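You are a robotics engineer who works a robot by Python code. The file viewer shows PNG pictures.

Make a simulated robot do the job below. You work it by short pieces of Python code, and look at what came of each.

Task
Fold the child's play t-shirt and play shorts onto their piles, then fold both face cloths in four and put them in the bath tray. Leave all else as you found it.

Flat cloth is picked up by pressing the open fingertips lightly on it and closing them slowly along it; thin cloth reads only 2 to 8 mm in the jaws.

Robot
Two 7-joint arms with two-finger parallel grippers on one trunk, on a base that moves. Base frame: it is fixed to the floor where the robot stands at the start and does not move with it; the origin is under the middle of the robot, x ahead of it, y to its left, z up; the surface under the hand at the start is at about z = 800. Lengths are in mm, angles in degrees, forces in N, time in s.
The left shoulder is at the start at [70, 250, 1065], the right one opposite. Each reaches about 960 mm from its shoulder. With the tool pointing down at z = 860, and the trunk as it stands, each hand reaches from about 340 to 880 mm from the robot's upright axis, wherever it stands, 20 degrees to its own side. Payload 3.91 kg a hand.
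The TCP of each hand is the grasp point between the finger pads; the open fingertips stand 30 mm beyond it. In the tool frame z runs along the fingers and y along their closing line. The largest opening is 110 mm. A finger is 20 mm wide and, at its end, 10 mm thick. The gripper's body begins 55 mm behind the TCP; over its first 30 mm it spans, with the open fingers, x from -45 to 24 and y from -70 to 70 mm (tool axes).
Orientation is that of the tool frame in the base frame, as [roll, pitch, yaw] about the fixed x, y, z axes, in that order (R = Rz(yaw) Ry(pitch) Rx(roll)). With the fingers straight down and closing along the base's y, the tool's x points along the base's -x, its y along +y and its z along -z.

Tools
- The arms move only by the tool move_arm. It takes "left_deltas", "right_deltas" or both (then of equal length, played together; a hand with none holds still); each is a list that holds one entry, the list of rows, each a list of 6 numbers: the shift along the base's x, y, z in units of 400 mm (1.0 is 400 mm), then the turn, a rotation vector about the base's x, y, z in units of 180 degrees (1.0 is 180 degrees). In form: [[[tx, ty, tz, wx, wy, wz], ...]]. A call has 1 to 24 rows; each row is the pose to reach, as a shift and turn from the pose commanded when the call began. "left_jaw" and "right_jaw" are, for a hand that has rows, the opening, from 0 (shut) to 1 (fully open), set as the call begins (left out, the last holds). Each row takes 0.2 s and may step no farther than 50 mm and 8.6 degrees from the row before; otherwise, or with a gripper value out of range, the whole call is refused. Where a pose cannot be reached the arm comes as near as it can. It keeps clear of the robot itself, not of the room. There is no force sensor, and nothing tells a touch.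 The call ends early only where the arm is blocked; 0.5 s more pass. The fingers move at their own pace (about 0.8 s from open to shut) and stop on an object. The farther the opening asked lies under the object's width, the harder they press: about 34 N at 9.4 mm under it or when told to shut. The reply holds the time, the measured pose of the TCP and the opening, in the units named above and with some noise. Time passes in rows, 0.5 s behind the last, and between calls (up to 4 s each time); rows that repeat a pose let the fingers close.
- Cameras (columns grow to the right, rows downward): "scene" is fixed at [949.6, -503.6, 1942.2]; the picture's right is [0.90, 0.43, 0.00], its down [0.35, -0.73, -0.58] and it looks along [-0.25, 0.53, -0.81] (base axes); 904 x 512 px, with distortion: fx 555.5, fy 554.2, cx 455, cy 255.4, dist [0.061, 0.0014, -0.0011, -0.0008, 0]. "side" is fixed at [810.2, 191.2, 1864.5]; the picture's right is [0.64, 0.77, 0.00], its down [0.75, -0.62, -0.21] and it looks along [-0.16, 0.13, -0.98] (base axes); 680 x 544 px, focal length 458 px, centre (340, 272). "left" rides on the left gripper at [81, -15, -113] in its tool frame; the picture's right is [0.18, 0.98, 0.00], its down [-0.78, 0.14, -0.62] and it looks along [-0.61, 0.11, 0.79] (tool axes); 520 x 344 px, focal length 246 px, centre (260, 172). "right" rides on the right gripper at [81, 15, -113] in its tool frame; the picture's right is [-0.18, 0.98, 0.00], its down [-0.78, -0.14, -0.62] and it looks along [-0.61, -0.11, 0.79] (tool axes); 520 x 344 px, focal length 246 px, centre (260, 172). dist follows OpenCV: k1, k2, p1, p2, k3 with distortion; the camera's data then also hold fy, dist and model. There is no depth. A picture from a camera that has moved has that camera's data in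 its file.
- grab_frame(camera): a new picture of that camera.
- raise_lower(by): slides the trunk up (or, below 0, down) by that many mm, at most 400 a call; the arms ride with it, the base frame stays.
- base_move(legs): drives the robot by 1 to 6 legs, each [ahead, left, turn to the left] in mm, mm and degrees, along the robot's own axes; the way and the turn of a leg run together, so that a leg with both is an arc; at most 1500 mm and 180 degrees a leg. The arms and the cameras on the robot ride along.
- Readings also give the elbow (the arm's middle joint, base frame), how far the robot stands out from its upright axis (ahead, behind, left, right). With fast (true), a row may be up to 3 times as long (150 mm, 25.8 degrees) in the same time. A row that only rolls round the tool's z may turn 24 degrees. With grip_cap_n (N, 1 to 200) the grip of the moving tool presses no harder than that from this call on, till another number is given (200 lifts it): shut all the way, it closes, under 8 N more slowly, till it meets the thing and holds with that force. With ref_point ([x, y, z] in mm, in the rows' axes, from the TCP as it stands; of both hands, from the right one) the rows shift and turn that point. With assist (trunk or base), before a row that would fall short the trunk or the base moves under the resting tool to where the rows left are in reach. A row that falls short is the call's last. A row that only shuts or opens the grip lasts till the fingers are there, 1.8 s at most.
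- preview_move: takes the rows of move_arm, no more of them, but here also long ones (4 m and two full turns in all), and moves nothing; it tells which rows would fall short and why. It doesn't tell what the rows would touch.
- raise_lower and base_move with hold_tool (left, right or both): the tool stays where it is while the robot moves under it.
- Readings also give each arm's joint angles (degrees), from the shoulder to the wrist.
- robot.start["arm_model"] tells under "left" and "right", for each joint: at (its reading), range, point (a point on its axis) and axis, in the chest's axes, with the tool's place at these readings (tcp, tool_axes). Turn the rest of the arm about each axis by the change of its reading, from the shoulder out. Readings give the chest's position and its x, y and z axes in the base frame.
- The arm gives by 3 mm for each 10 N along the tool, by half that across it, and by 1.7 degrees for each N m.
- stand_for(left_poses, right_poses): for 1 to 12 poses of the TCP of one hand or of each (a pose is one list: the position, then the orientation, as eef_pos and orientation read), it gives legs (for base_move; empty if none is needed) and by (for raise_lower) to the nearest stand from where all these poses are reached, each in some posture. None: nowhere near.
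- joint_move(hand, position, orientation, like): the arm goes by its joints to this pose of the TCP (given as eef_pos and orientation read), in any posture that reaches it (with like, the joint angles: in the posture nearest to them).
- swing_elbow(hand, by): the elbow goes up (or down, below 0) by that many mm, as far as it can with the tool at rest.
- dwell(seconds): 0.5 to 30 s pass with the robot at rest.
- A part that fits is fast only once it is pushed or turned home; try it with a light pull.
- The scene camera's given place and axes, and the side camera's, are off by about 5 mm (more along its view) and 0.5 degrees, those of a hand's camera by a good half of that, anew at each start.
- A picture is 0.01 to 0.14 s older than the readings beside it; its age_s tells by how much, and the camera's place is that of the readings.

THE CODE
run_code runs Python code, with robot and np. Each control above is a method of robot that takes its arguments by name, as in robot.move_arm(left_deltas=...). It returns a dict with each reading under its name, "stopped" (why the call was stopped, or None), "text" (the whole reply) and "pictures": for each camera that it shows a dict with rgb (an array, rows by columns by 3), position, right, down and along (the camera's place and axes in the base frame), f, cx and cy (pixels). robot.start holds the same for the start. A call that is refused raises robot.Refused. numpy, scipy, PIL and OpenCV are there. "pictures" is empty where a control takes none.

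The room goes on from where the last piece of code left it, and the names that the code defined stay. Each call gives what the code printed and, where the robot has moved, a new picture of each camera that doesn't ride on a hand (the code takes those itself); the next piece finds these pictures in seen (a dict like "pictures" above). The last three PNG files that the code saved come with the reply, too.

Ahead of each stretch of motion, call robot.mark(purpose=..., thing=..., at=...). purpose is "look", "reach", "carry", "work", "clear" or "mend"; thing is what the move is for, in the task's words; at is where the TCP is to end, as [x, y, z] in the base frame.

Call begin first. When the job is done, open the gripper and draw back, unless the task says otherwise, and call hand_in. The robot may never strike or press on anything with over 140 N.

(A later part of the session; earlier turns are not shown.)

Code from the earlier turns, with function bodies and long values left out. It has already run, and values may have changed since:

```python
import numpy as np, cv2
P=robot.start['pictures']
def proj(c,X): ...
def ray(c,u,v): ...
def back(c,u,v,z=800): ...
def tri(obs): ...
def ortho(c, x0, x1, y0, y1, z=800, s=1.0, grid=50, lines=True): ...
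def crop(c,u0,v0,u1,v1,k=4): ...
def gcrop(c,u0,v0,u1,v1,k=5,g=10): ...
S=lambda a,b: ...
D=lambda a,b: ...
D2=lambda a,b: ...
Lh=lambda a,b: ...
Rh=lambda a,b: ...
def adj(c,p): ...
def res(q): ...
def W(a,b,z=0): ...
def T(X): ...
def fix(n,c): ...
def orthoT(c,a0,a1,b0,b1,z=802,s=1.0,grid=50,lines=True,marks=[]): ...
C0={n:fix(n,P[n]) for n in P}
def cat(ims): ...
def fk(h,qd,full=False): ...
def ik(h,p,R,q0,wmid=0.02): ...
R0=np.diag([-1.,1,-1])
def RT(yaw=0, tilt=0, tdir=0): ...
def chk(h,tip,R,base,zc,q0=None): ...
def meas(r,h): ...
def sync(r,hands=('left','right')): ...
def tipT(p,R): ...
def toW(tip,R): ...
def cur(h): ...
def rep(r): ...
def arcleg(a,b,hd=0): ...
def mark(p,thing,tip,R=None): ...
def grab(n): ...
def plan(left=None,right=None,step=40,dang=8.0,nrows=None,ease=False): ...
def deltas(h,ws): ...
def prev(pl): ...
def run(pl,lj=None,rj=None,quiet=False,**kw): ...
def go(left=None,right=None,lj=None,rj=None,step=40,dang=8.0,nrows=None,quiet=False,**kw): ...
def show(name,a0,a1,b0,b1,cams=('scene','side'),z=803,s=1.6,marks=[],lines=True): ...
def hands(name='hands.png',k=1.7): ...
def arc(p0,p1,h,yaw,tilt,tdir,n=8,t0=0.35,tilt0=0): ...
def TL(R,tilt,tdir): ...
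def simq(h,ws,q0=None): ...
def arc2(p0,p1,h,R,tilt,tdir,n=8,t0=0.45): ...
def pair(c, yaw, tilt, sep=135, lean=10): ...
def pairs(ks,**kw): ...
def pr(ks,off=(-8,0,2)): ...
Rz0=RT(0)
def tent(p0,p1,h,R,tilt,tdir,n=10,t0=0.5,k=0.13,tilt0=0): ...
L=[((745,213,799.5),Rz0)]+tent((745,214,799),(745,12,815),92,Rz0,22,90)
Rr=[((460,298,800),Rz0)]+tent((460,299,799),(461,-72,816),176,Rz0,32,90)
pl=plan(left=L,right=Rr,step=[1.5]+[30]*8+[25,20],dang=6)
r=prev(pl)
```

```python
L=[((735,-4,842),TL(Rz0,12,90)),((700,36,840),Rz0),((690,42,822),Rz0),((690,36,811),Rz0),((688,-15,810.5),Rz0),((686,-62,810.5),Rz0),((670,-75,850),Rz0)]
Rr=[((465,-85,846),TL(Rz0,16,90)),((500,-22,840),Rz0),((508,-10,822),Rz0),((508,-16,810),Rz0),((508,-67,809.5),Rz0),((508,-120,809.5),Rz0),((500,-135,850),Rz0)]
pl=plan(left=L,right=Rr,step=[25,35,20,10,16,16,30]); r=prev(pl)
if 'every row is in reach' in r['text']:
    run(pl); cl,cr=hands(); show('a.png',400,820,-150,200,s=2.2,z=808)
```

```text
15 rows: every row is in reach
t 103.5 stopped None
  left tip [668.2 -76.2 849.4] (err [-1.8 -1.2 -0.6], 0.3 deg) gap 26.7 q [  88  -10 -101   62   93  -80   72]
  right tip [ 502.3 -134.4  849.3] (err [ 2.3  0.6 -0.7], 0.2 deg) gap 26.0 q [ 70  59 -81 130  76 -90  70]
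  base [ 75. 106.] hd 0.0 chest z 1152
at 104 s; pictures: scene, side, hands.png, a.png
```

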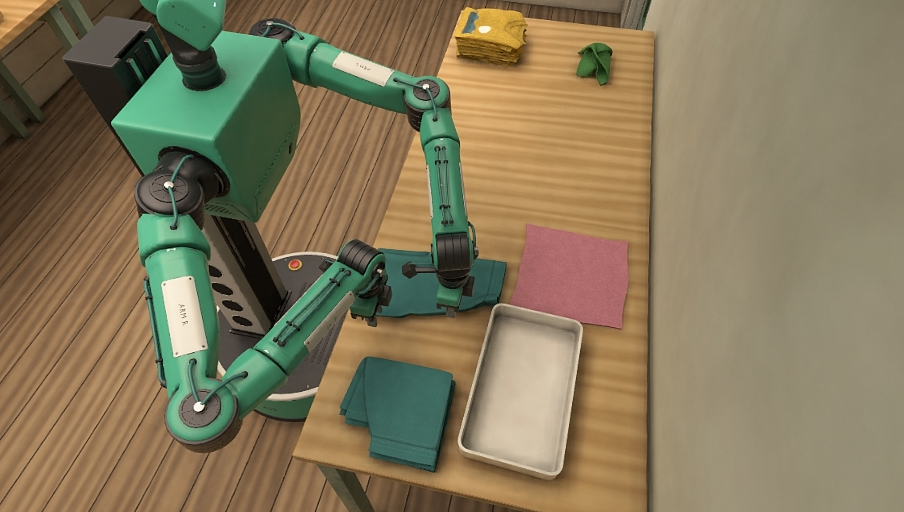

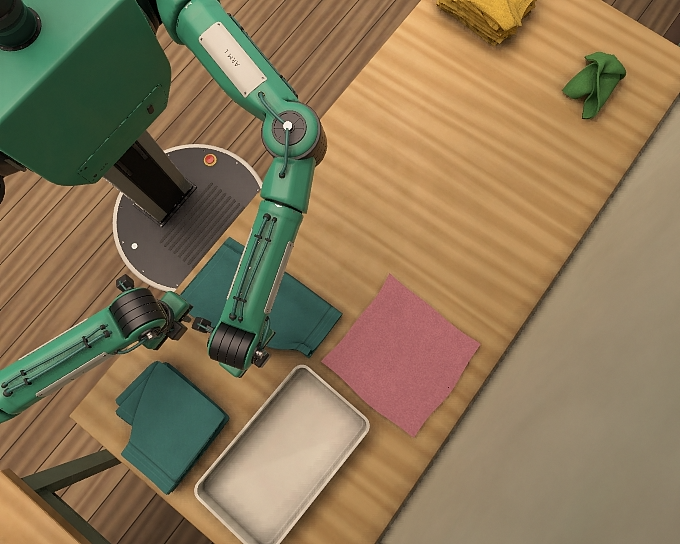

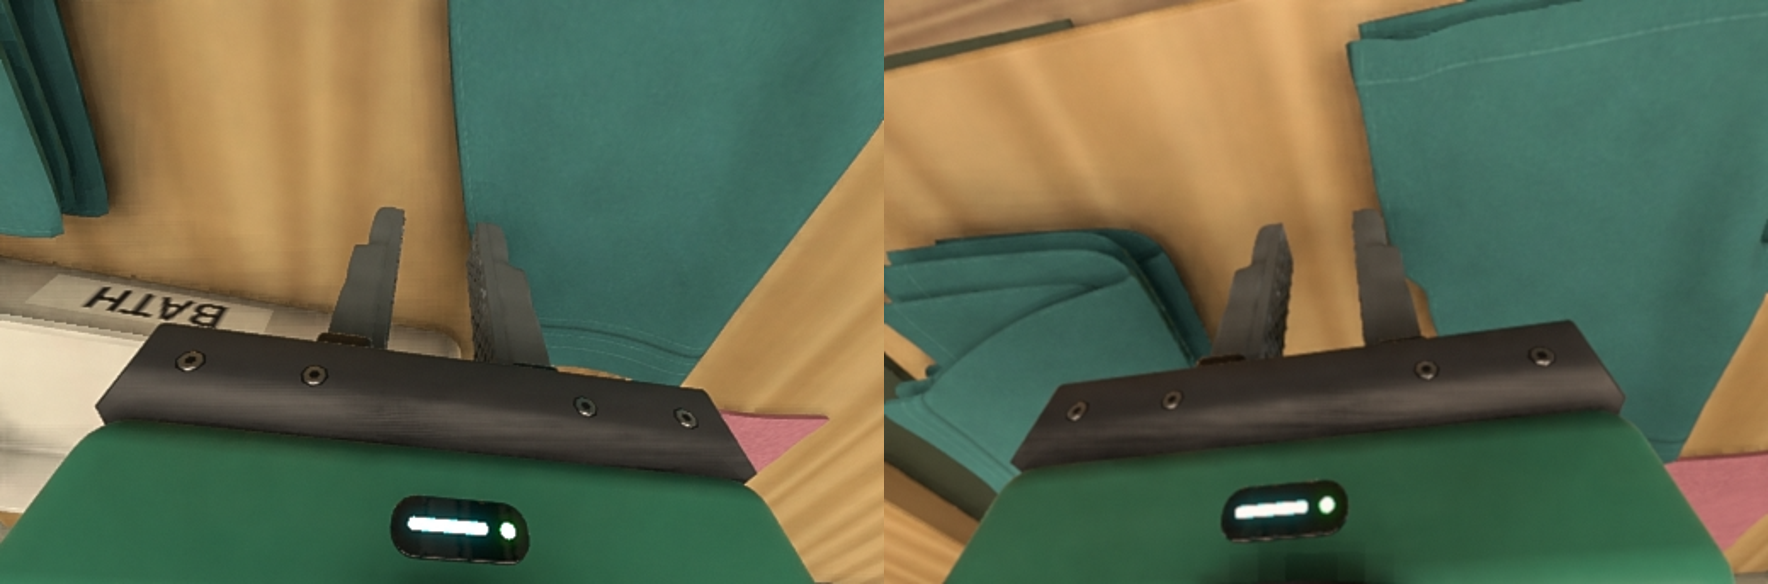

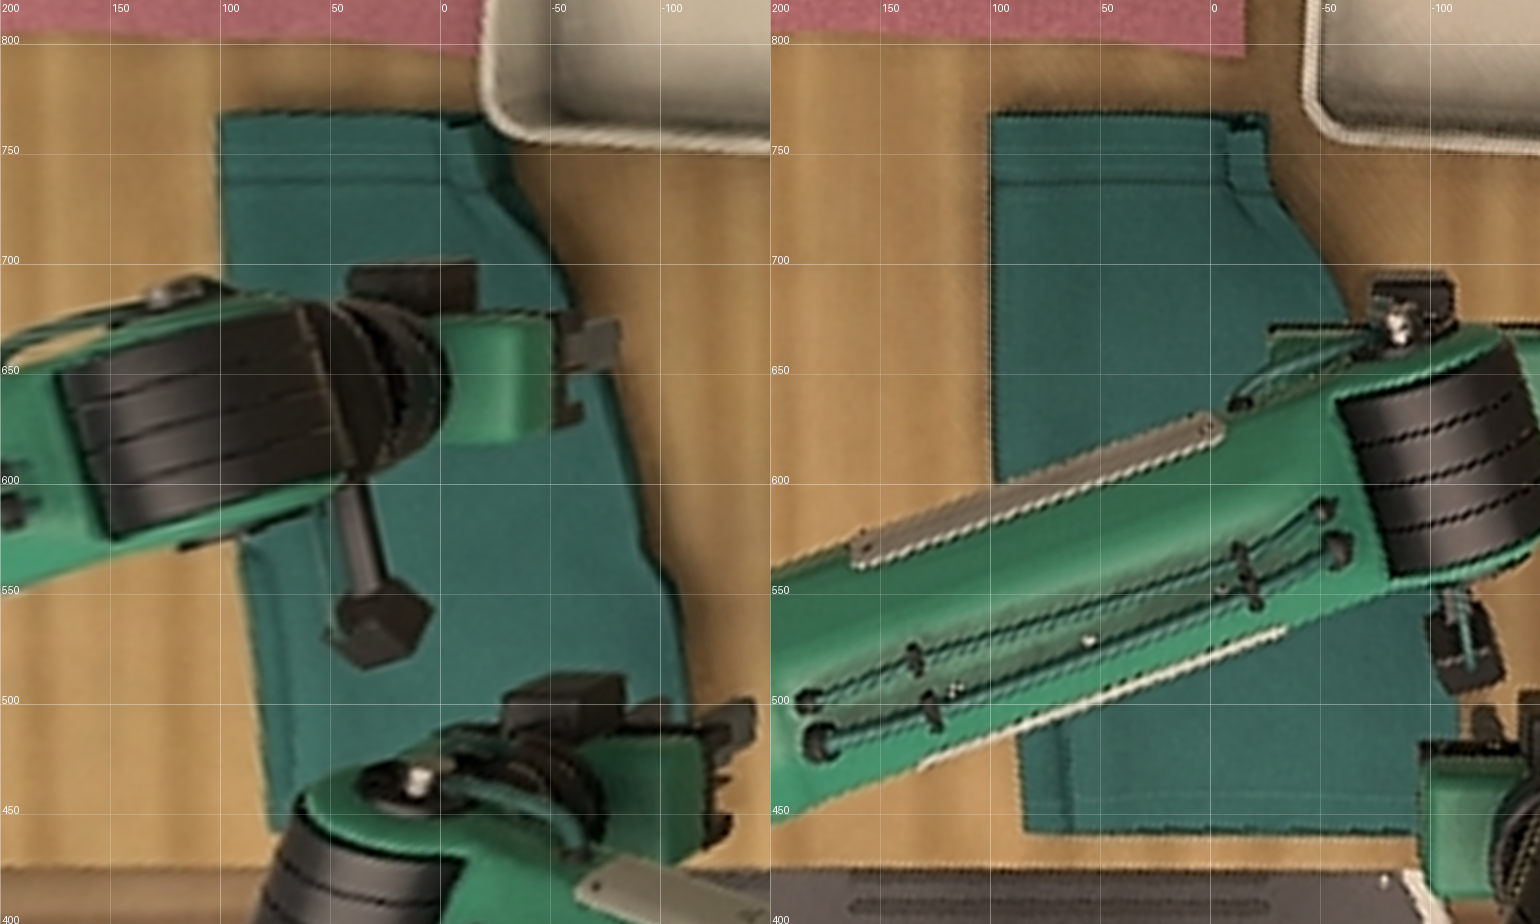

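```python
def pr2(ks,sep=132,off=(0,0,2)):
    L,Rr=pairs(ks,sep=sep); return L,[(p+off,R) for p,R in Rr]
L1,R1=pr2([((575,0,850),88,0),((575,0,826),90,0)])
L=[((660,20,875),RT(-45,5,-90))]+L1; Rr=[((510,-125,875),RT(45,5,90))]+R1
L[1]=(L[1][0],L[1][1])
# left turns from yaw 0 to -90, right from 0 to +90
pl=plan(left=L,right=Rr,step=[35,35,15]); r=prev(pl)
if 'every row is in reach' in r['text']:
    mark('reach','play shorts at the crotch line',(575,66,801),L[-1][1])
    run(pl,lj=72,rj=72); cl,cr=hands(); show('a.png',400,820,-150,200,s=2.2,z=808)
```

```text
14 rows: every row is in reach
t 107.4 stopped None
  left tip [575.4  64.6 827.7] (err [ 0.4 -1.4  1.7], 0.4 deg) gap 72.5 q [  86   18 -102  104   84  -68   -3]
  right tip [572.9 -65.8 828.4] (err [-2.1  0.2  2.4], 0.3 deg) gap 71.8 q [ 70  50 -83 117  79 -79 -24]
  base [ 75. 106.] hd 0.0 chest z 1154
at 107 s; pictures: scene, side, hands.png, a.png
```

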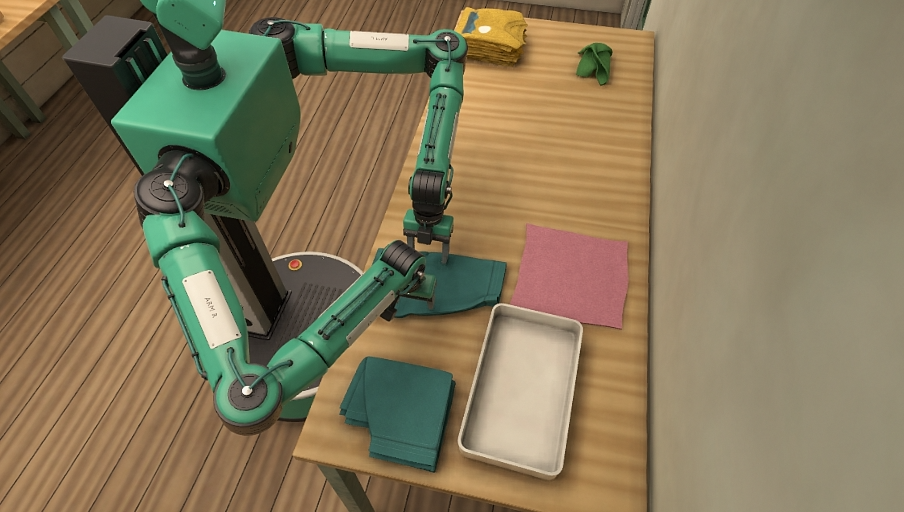

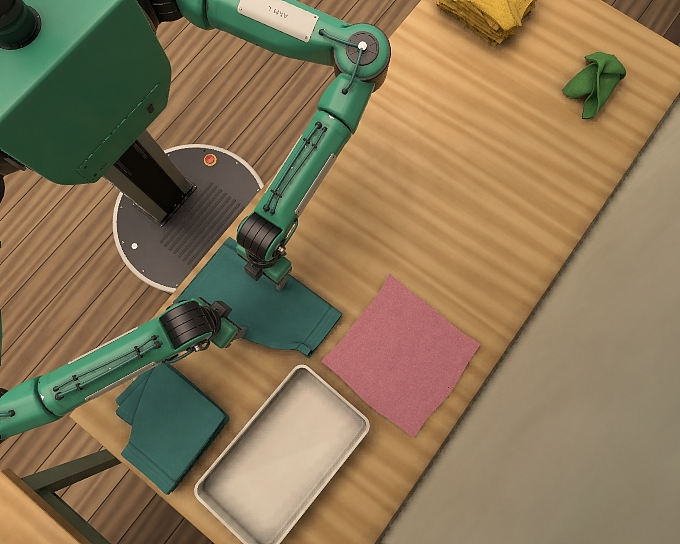

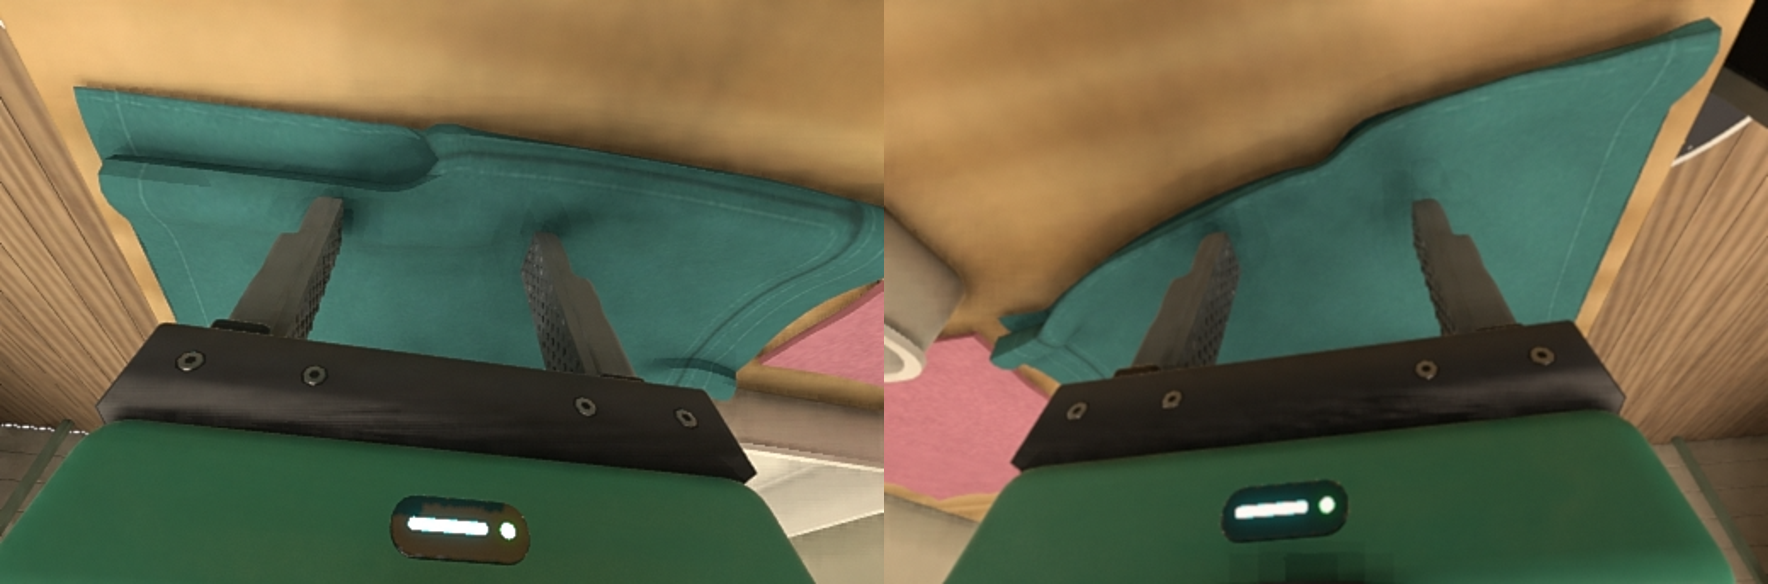

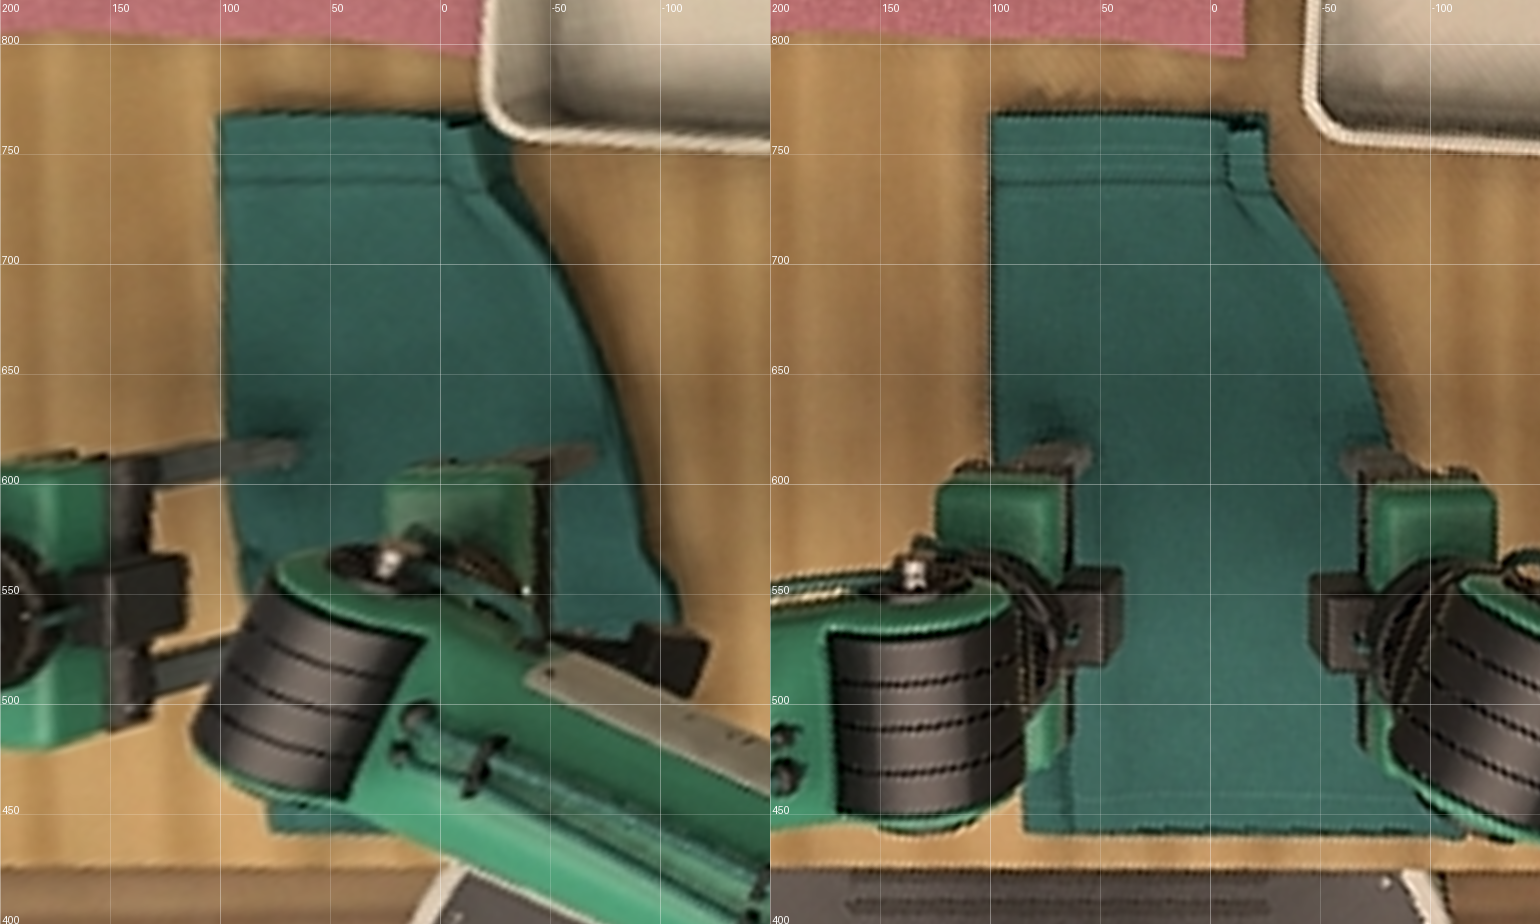

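```python
L,Rr=pr2([((575,-1,800.5),90,0)],sep=130)
go(left=L,right=Rr,step=9)
go(left=L,right=Rr,nrows=12,lj=0,rj=0,grip_cap_n=7.9)
cl,cr=hands()
```

```text
t 108.5 stopped None
  left tip [574.7  62.9 806.3] (err [-0.3 -1.1  5.8], 0.2 deg) gap 72.5 q [  85   17 -104  103   82  -66   -3]
  right tip [573.5 -65.4 805.3] (err [-1.5  0.6  4.8], 0.2 deg) gap 71.7 q [ 69  49 -85 115  77 -76 -25]
  base [ 75. 106.] hd 0.0 chest z 1153
t 115.4 stopped None
  left tip [575.1  62.7 806.2] (err [ 0.1 -1.3  5.7], 0.4 deg) gap 15.3 q [  85   17 -104  102   82  -66   -3]
  right tip [572.7 -64.1 805.6] (err [-2.3  1.9  5.1], 0.3 deg) gap 15.6 q [ 69  49 -85 115  77 -77 -24]
  base [ 75. 106.] hd 0.0 chest z 1152
at 115 s; pictures: scene, side, hands.png
```

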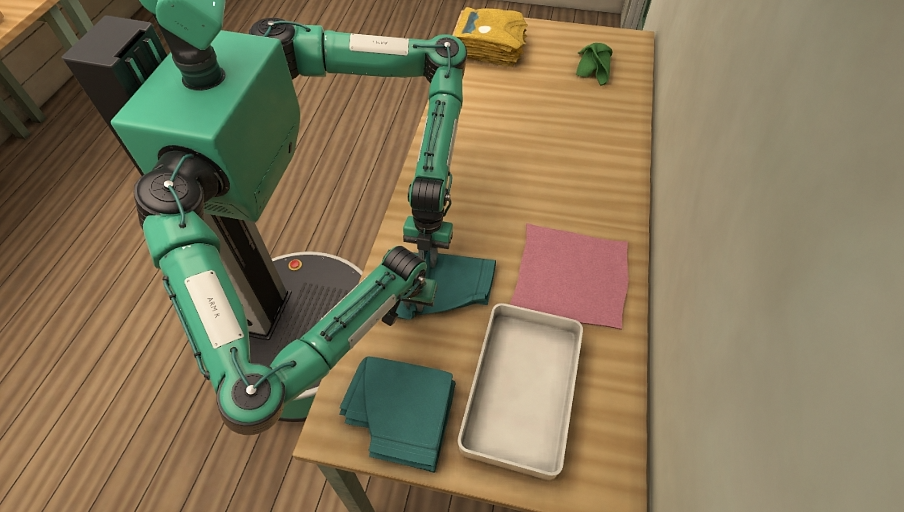

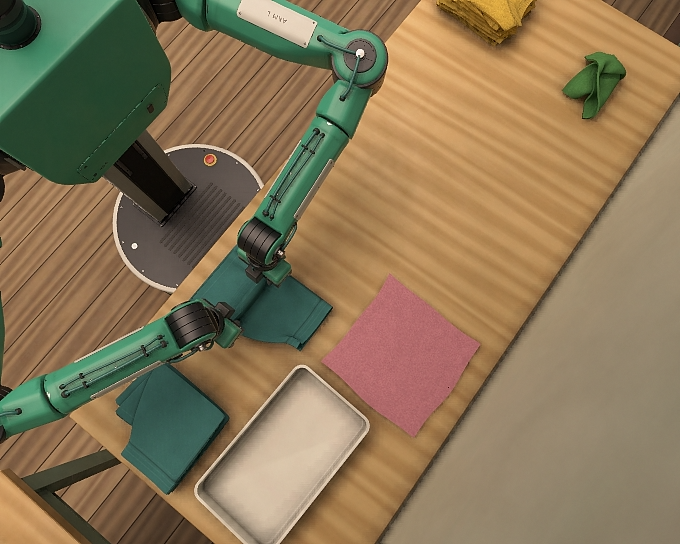

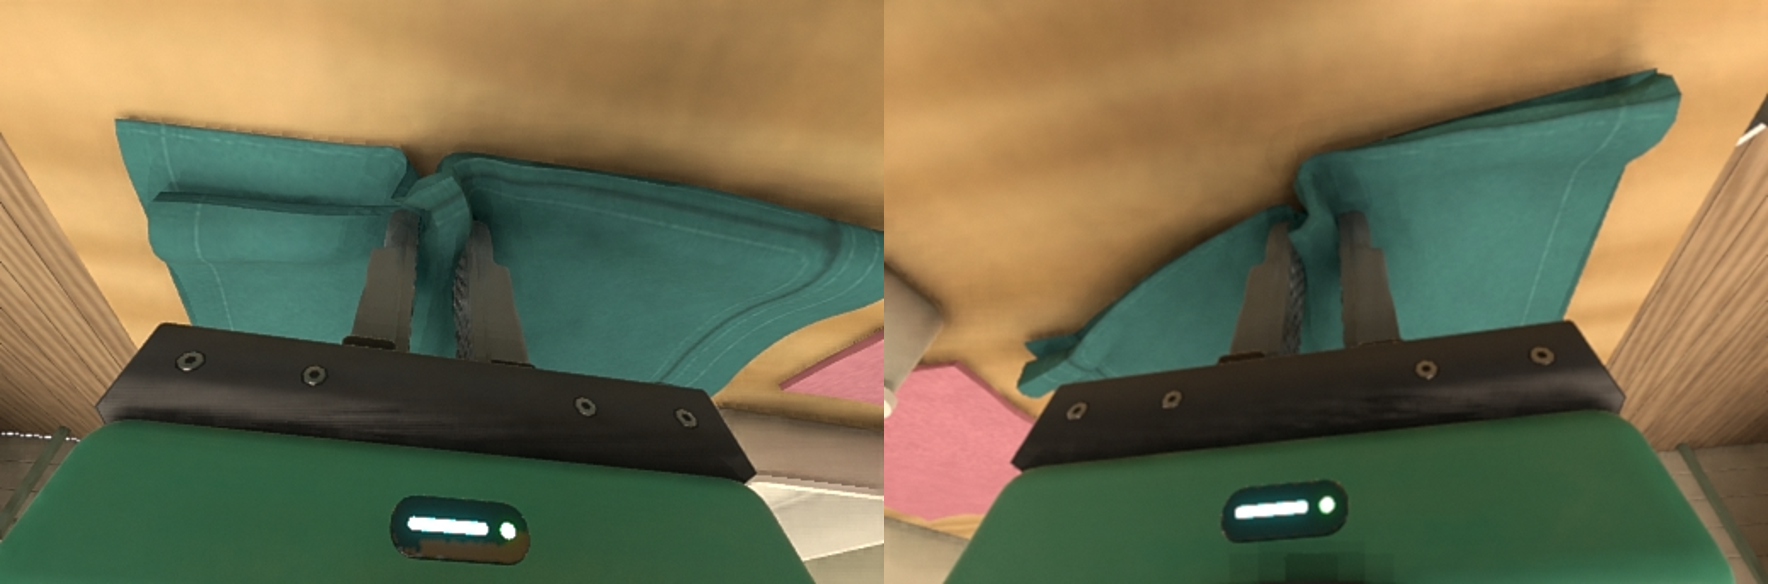

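```python
cat([gcrop(P['side'],0,380,220,544,4),gcrop(P['right'],0,130,150,344,5)]).save('a.png')
def plane_hit(c,pts_,z): return [T(back(c,u,v,z))[:2].round() for u,v in pts_]
for z in(700,750,800,900,1000):
    print(z,'side',plane_hit(C0['side'],[(0,470),(76,544)],z),'right',plane_hit(C0['right'],[(0,228),(76,284)],z))
```

```text
700 side [array([ 338., -677.]), array([ 593., -685.])] right [array([ 636., -753.]), array([ 889., -800.])]
750 side [array([ 359., -648.]), array([ 603., -656.])] right [array([ 613., -653.]), array([ 830., -694.])]
800 side [array([ 381., -619.]), array([ 614., -626.])] right [array([ 589., -553.]), array([ 772., -588.])]
900 side [array([ 423., -560.]), array([ 634., -567.])] right [array([ 543., -354.]), array([ 655., -376.])]
1000 side [array([ 466., -502.]), array([ 655., -508.])] right [array([ 496., -155.]), array([ 539., -163.])]
at 115 s; pictures: a.png
```

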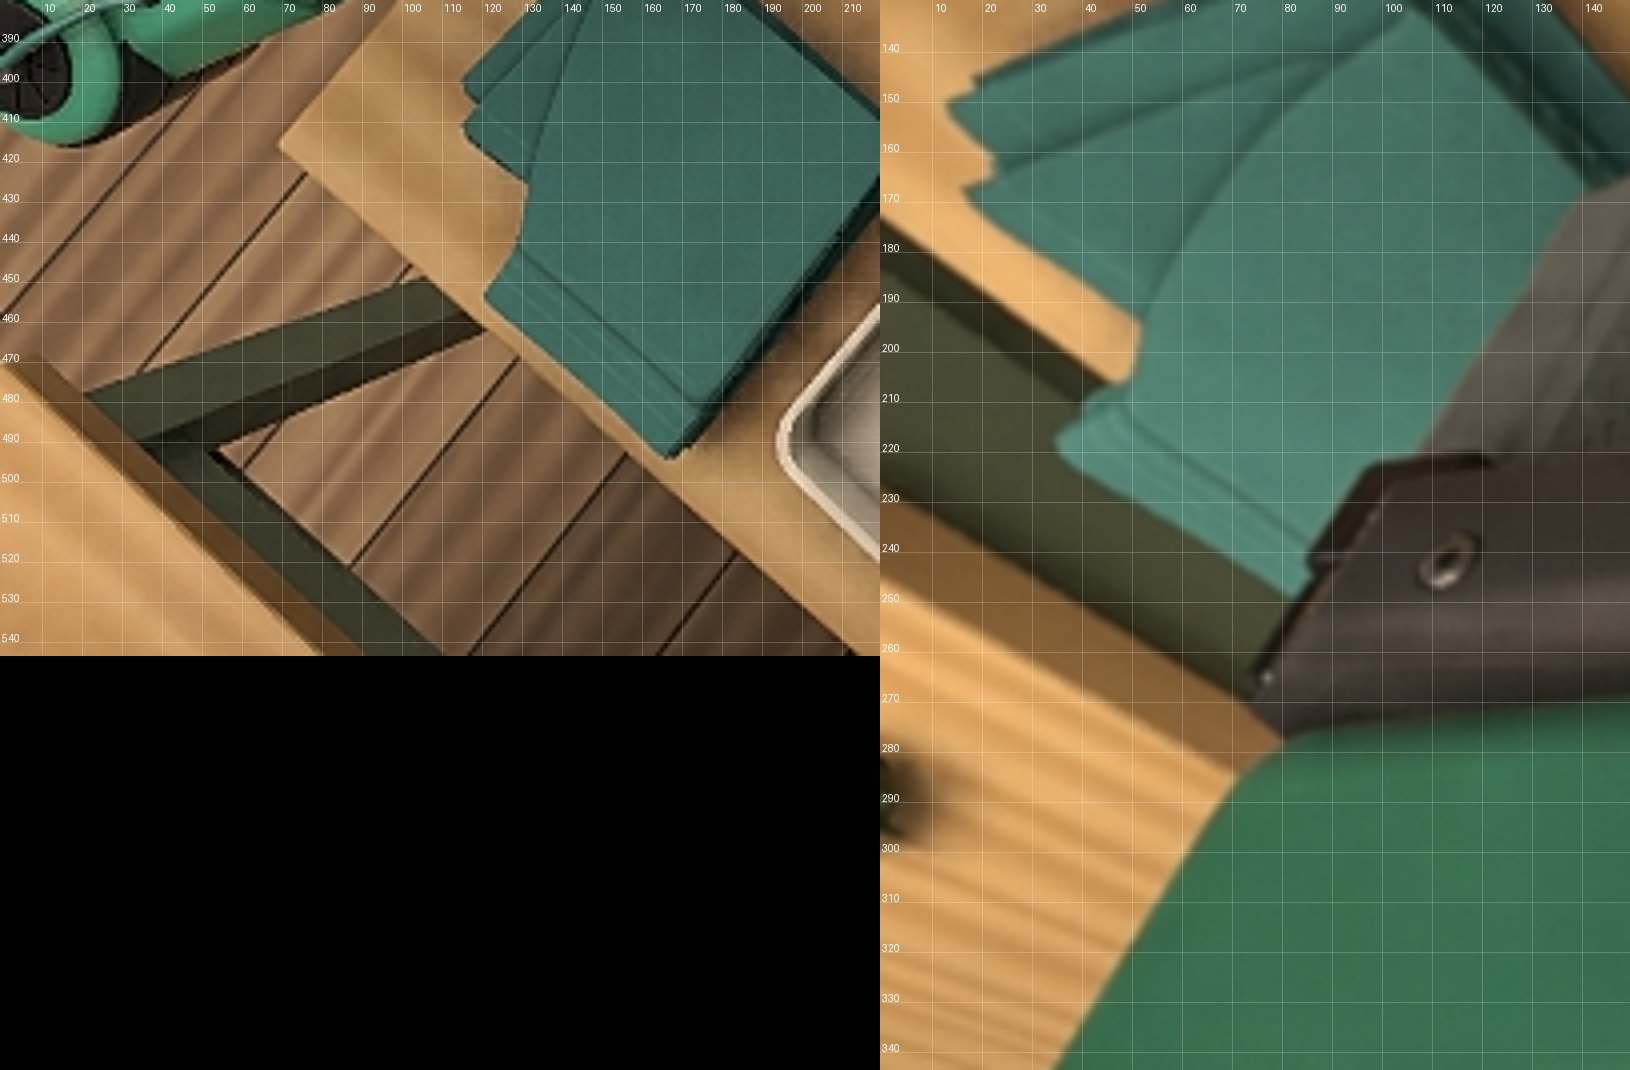

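```python
ks=[((575,-1,802.5),90,0),((575,-1,880),90,0),((578,-8,985),88,0),((585,-70,1025),45,-5),((591,-144,1025),0,-12)]
L,Rr=pr2(ks,sep=130)
pl=plan(left=L,right=Rr,step=[1.2,28,35,30,30],dang=7); r=prev(pl)
if 'every row is in reach' in r['text']:
    mark('carry','folded play shorts to their pile',(671,-263,851),R0)
    run(pl,lj=0,rj=0,grip_cap_n=34); cl,cr=hands()
```

```text
21 rows: every row is in reach
t 120.4 stopped None
  left tip [ 655.2 -144.5 1024.9] (err [-0.8 -0.5 -0.1], 0.0 deg) gap 7.8 q [  95  -16  -83   51  104  -90 -114]
  right tip [ 527.5 -144.  1024.2] (err [ 1.5  0.  -0.8], 0.5 deg) gap 8.6 q [ 101   54  -86  132   90 -104   75]
  base [ 75. 106.] hd 0.0 chest z 1154
at 121 s; pictures: scene, side, hands.png
```

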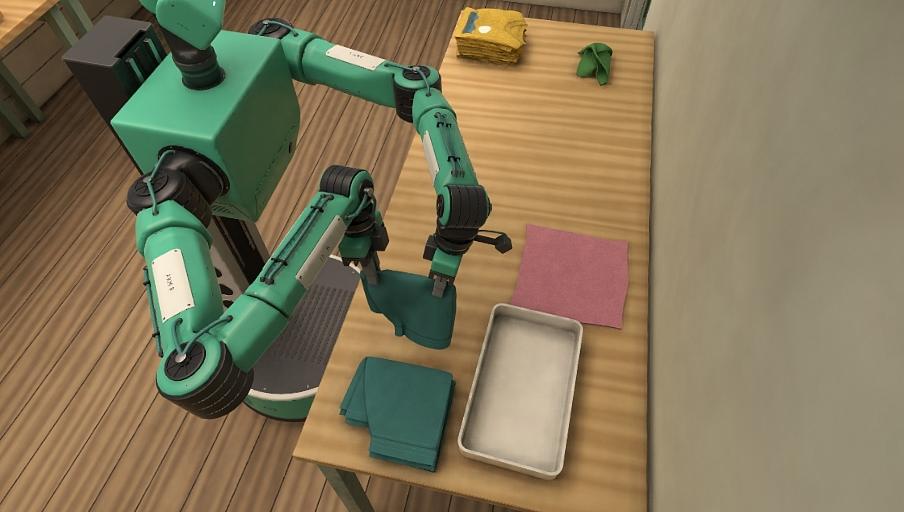

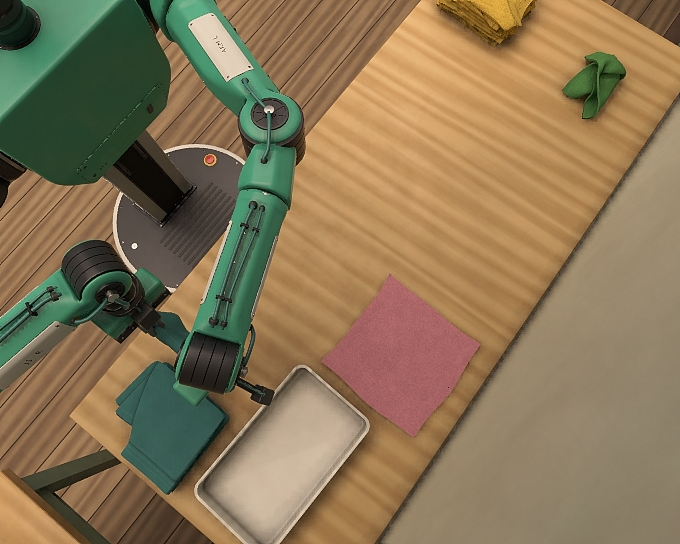

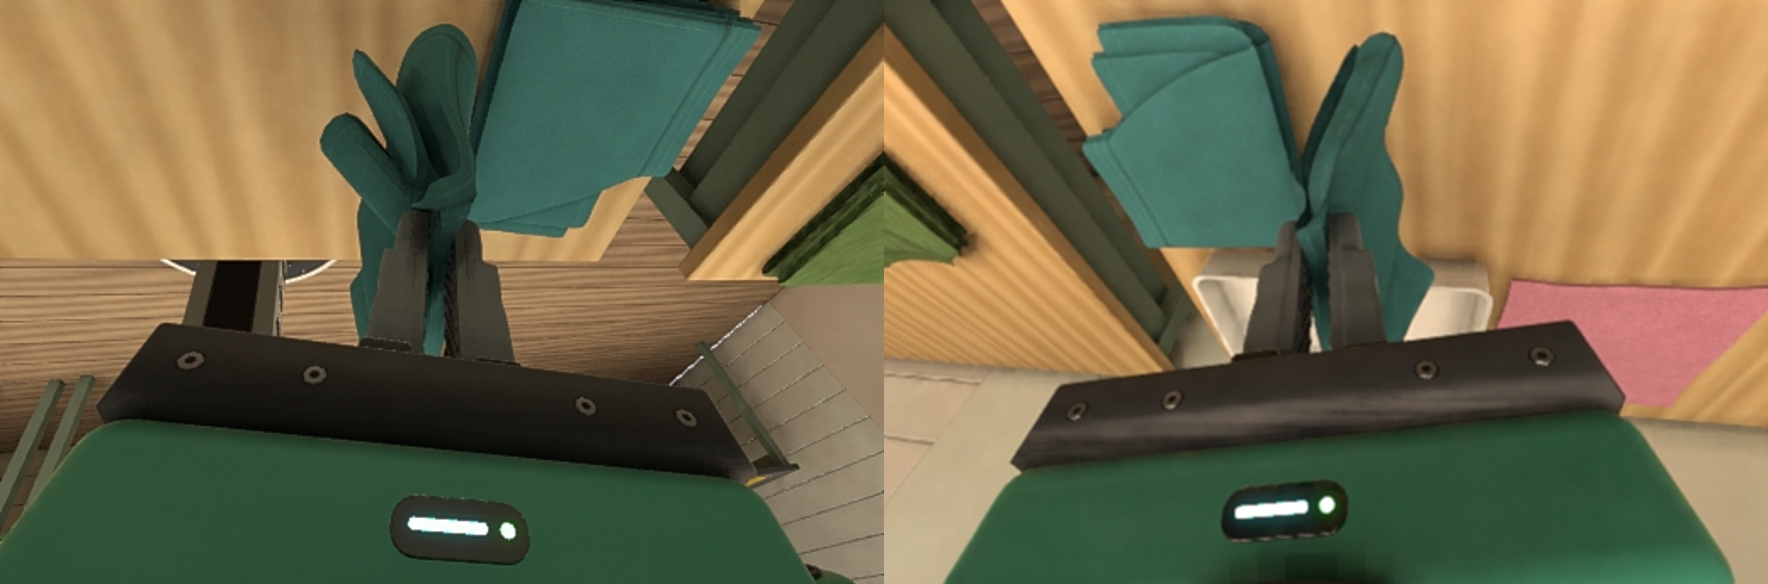

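```python
leg=arcleg(90,-225); r=robot.base_move(legs=[leg]); sync(r); rep(r)
cl,cr=hands()
cs=grab('scene'); gcrop(cs,300,330,520,512,6).save('a.png')
```

```text
t 125.8 stopped None
  left tip [ 668.6 -477.9 1024.5] (err [0. 0. 0.], 0.0 deg) gap 7.8 q [  95  -16  -83   51  104  -90 -113]
  right tip [ 541.4 -478.5 1024.9] (err [0. 0. 0.], 0.0 deg) gap 8.6 q [ 101   54  -86  132   90 -104   75]
  base [  89. -226.] hd -0.4 chest z 1155
at 128 s; pictures: scene, side, hands.png, a.png
```

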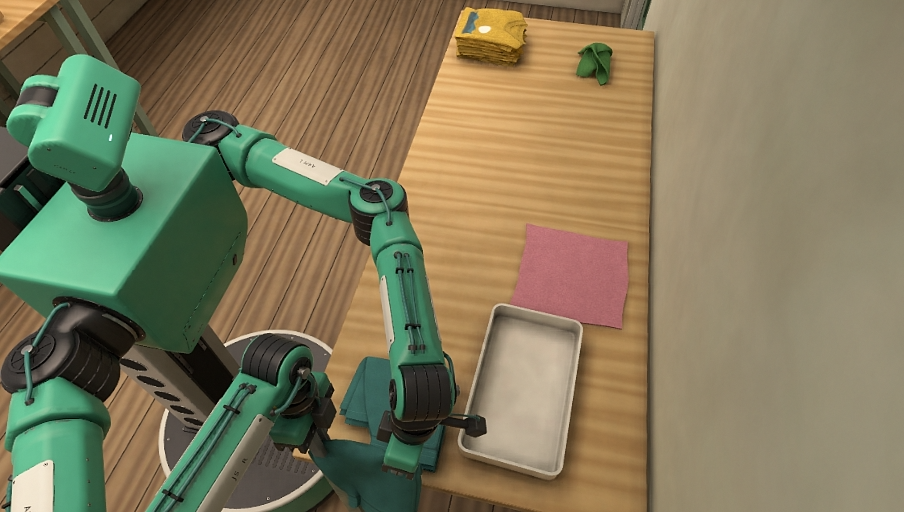

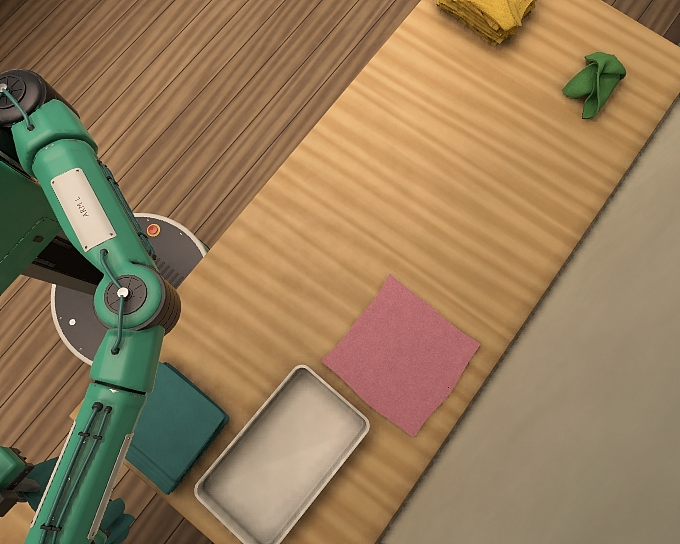

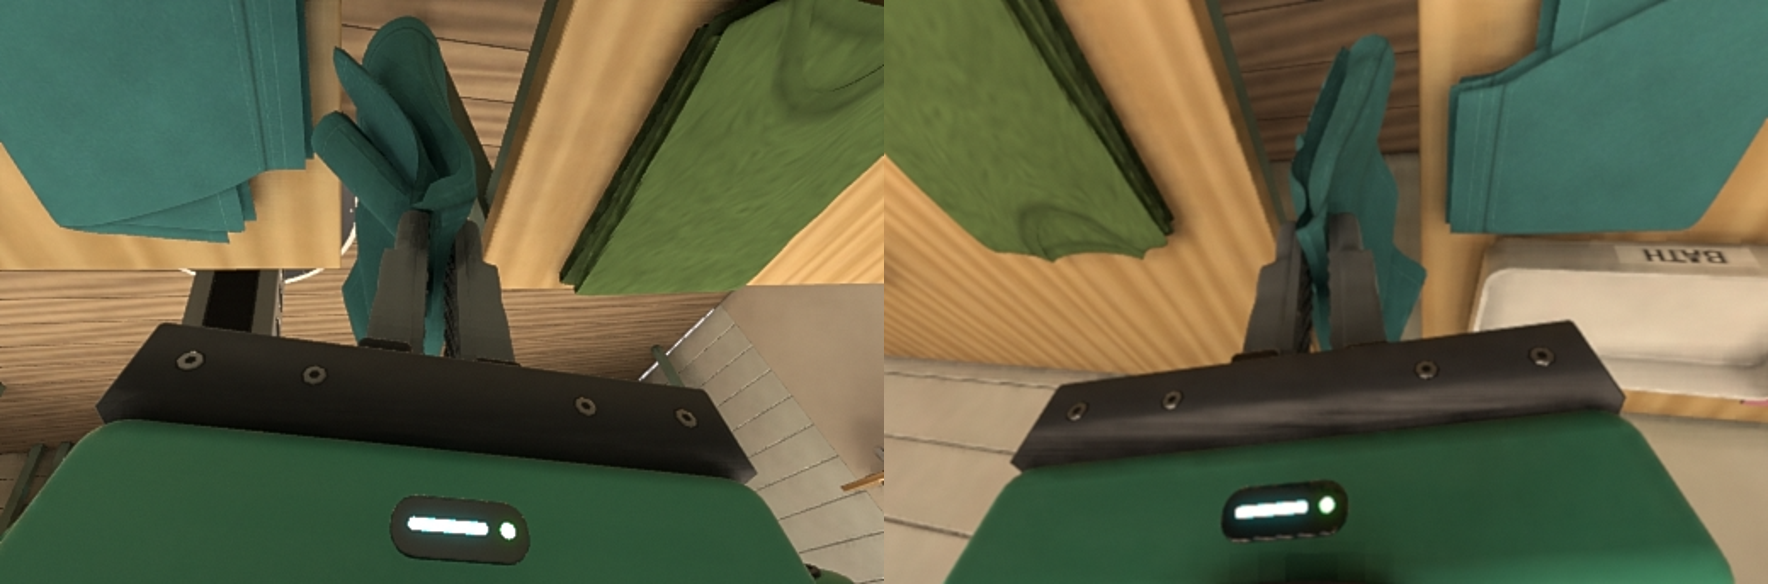

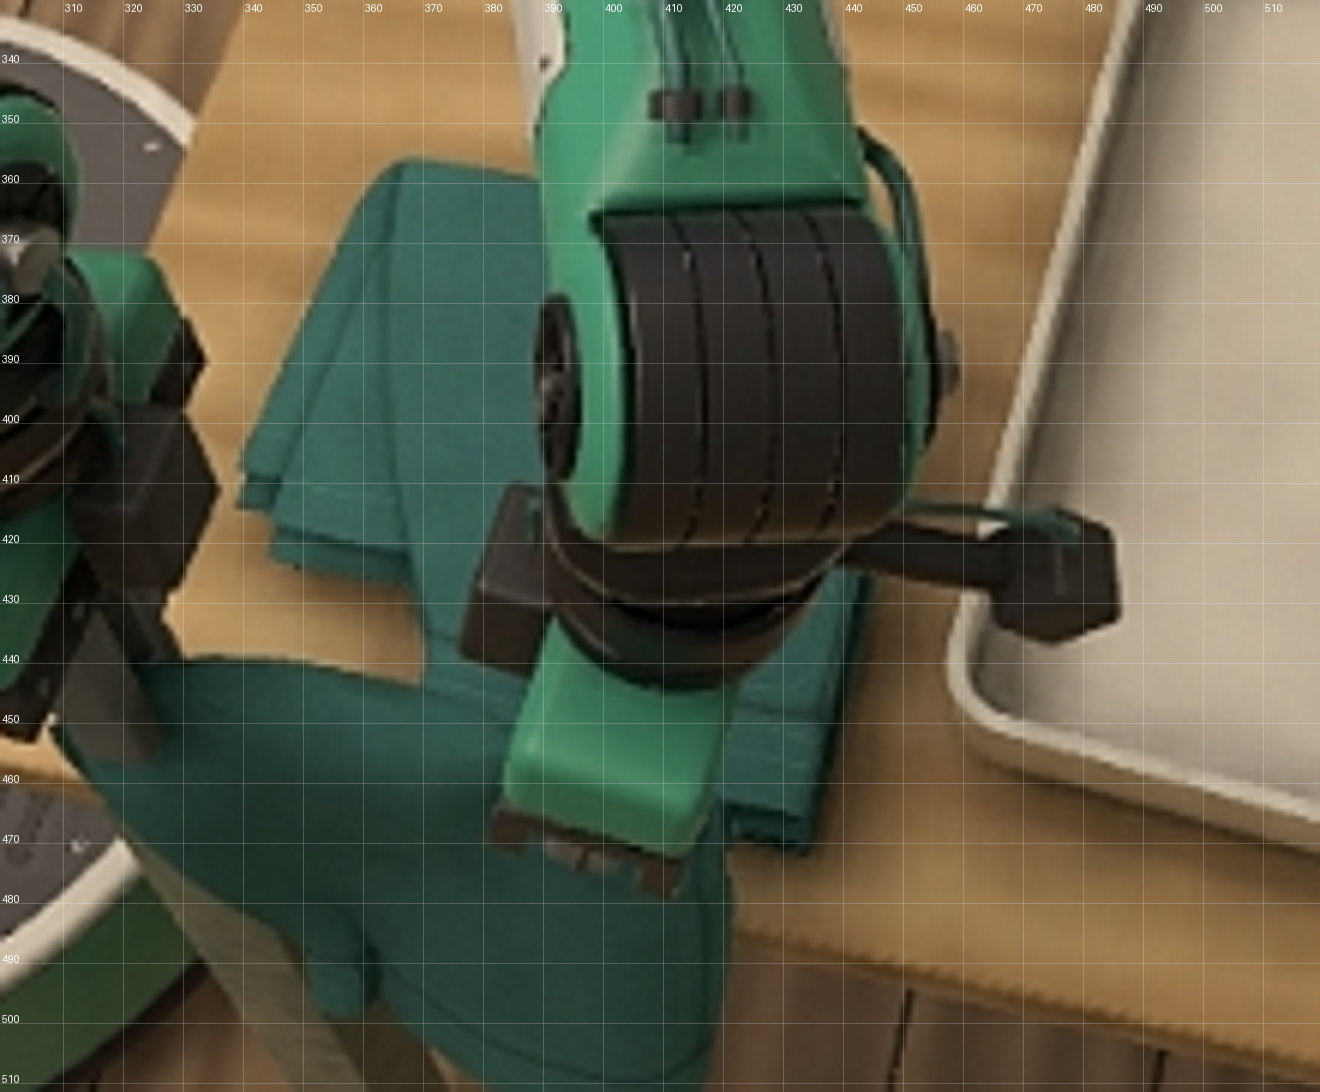

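```python
ks=[((605,-488,985),0,-22),((605,-488,915),0,-30),((605,-420,897),0,-33),((606,-340,873),0,-35),((606,-292,859),0,-35),((606,-268,853),0,-35)]
L,Rr=pr2(ks,sep=128)
pl=plan(left=L,right=Rr,step=[28,28,24,24,20,12],dang=6); r=prev(pl)
if 'every row is in reach' in r['text']:
    run(pl); cl,cr=hands(); show('a.png',450,770,-470,-170,z=850,s=2.5)
```

```text
16 rows: every row is in reach
t 132.5 stopped None
  left tip [ 668.2 -266.9  856. ] (err [-1.8  1.1  3. ], 0.4 deg) gap 8.4 q [  71   25  -81   88  100  -66 -127]
  right tip [ 540.2 -265.6  855.7] (err [-1.8  2.4  2.7], 0.5 deg) gap 8.5 q [  98    1 -116  107   88 -100  101]
  base [  89. -226.] hd -0.4 chest z 1153
at 132 s; pictures: scene, side, hands.png, a.png
```

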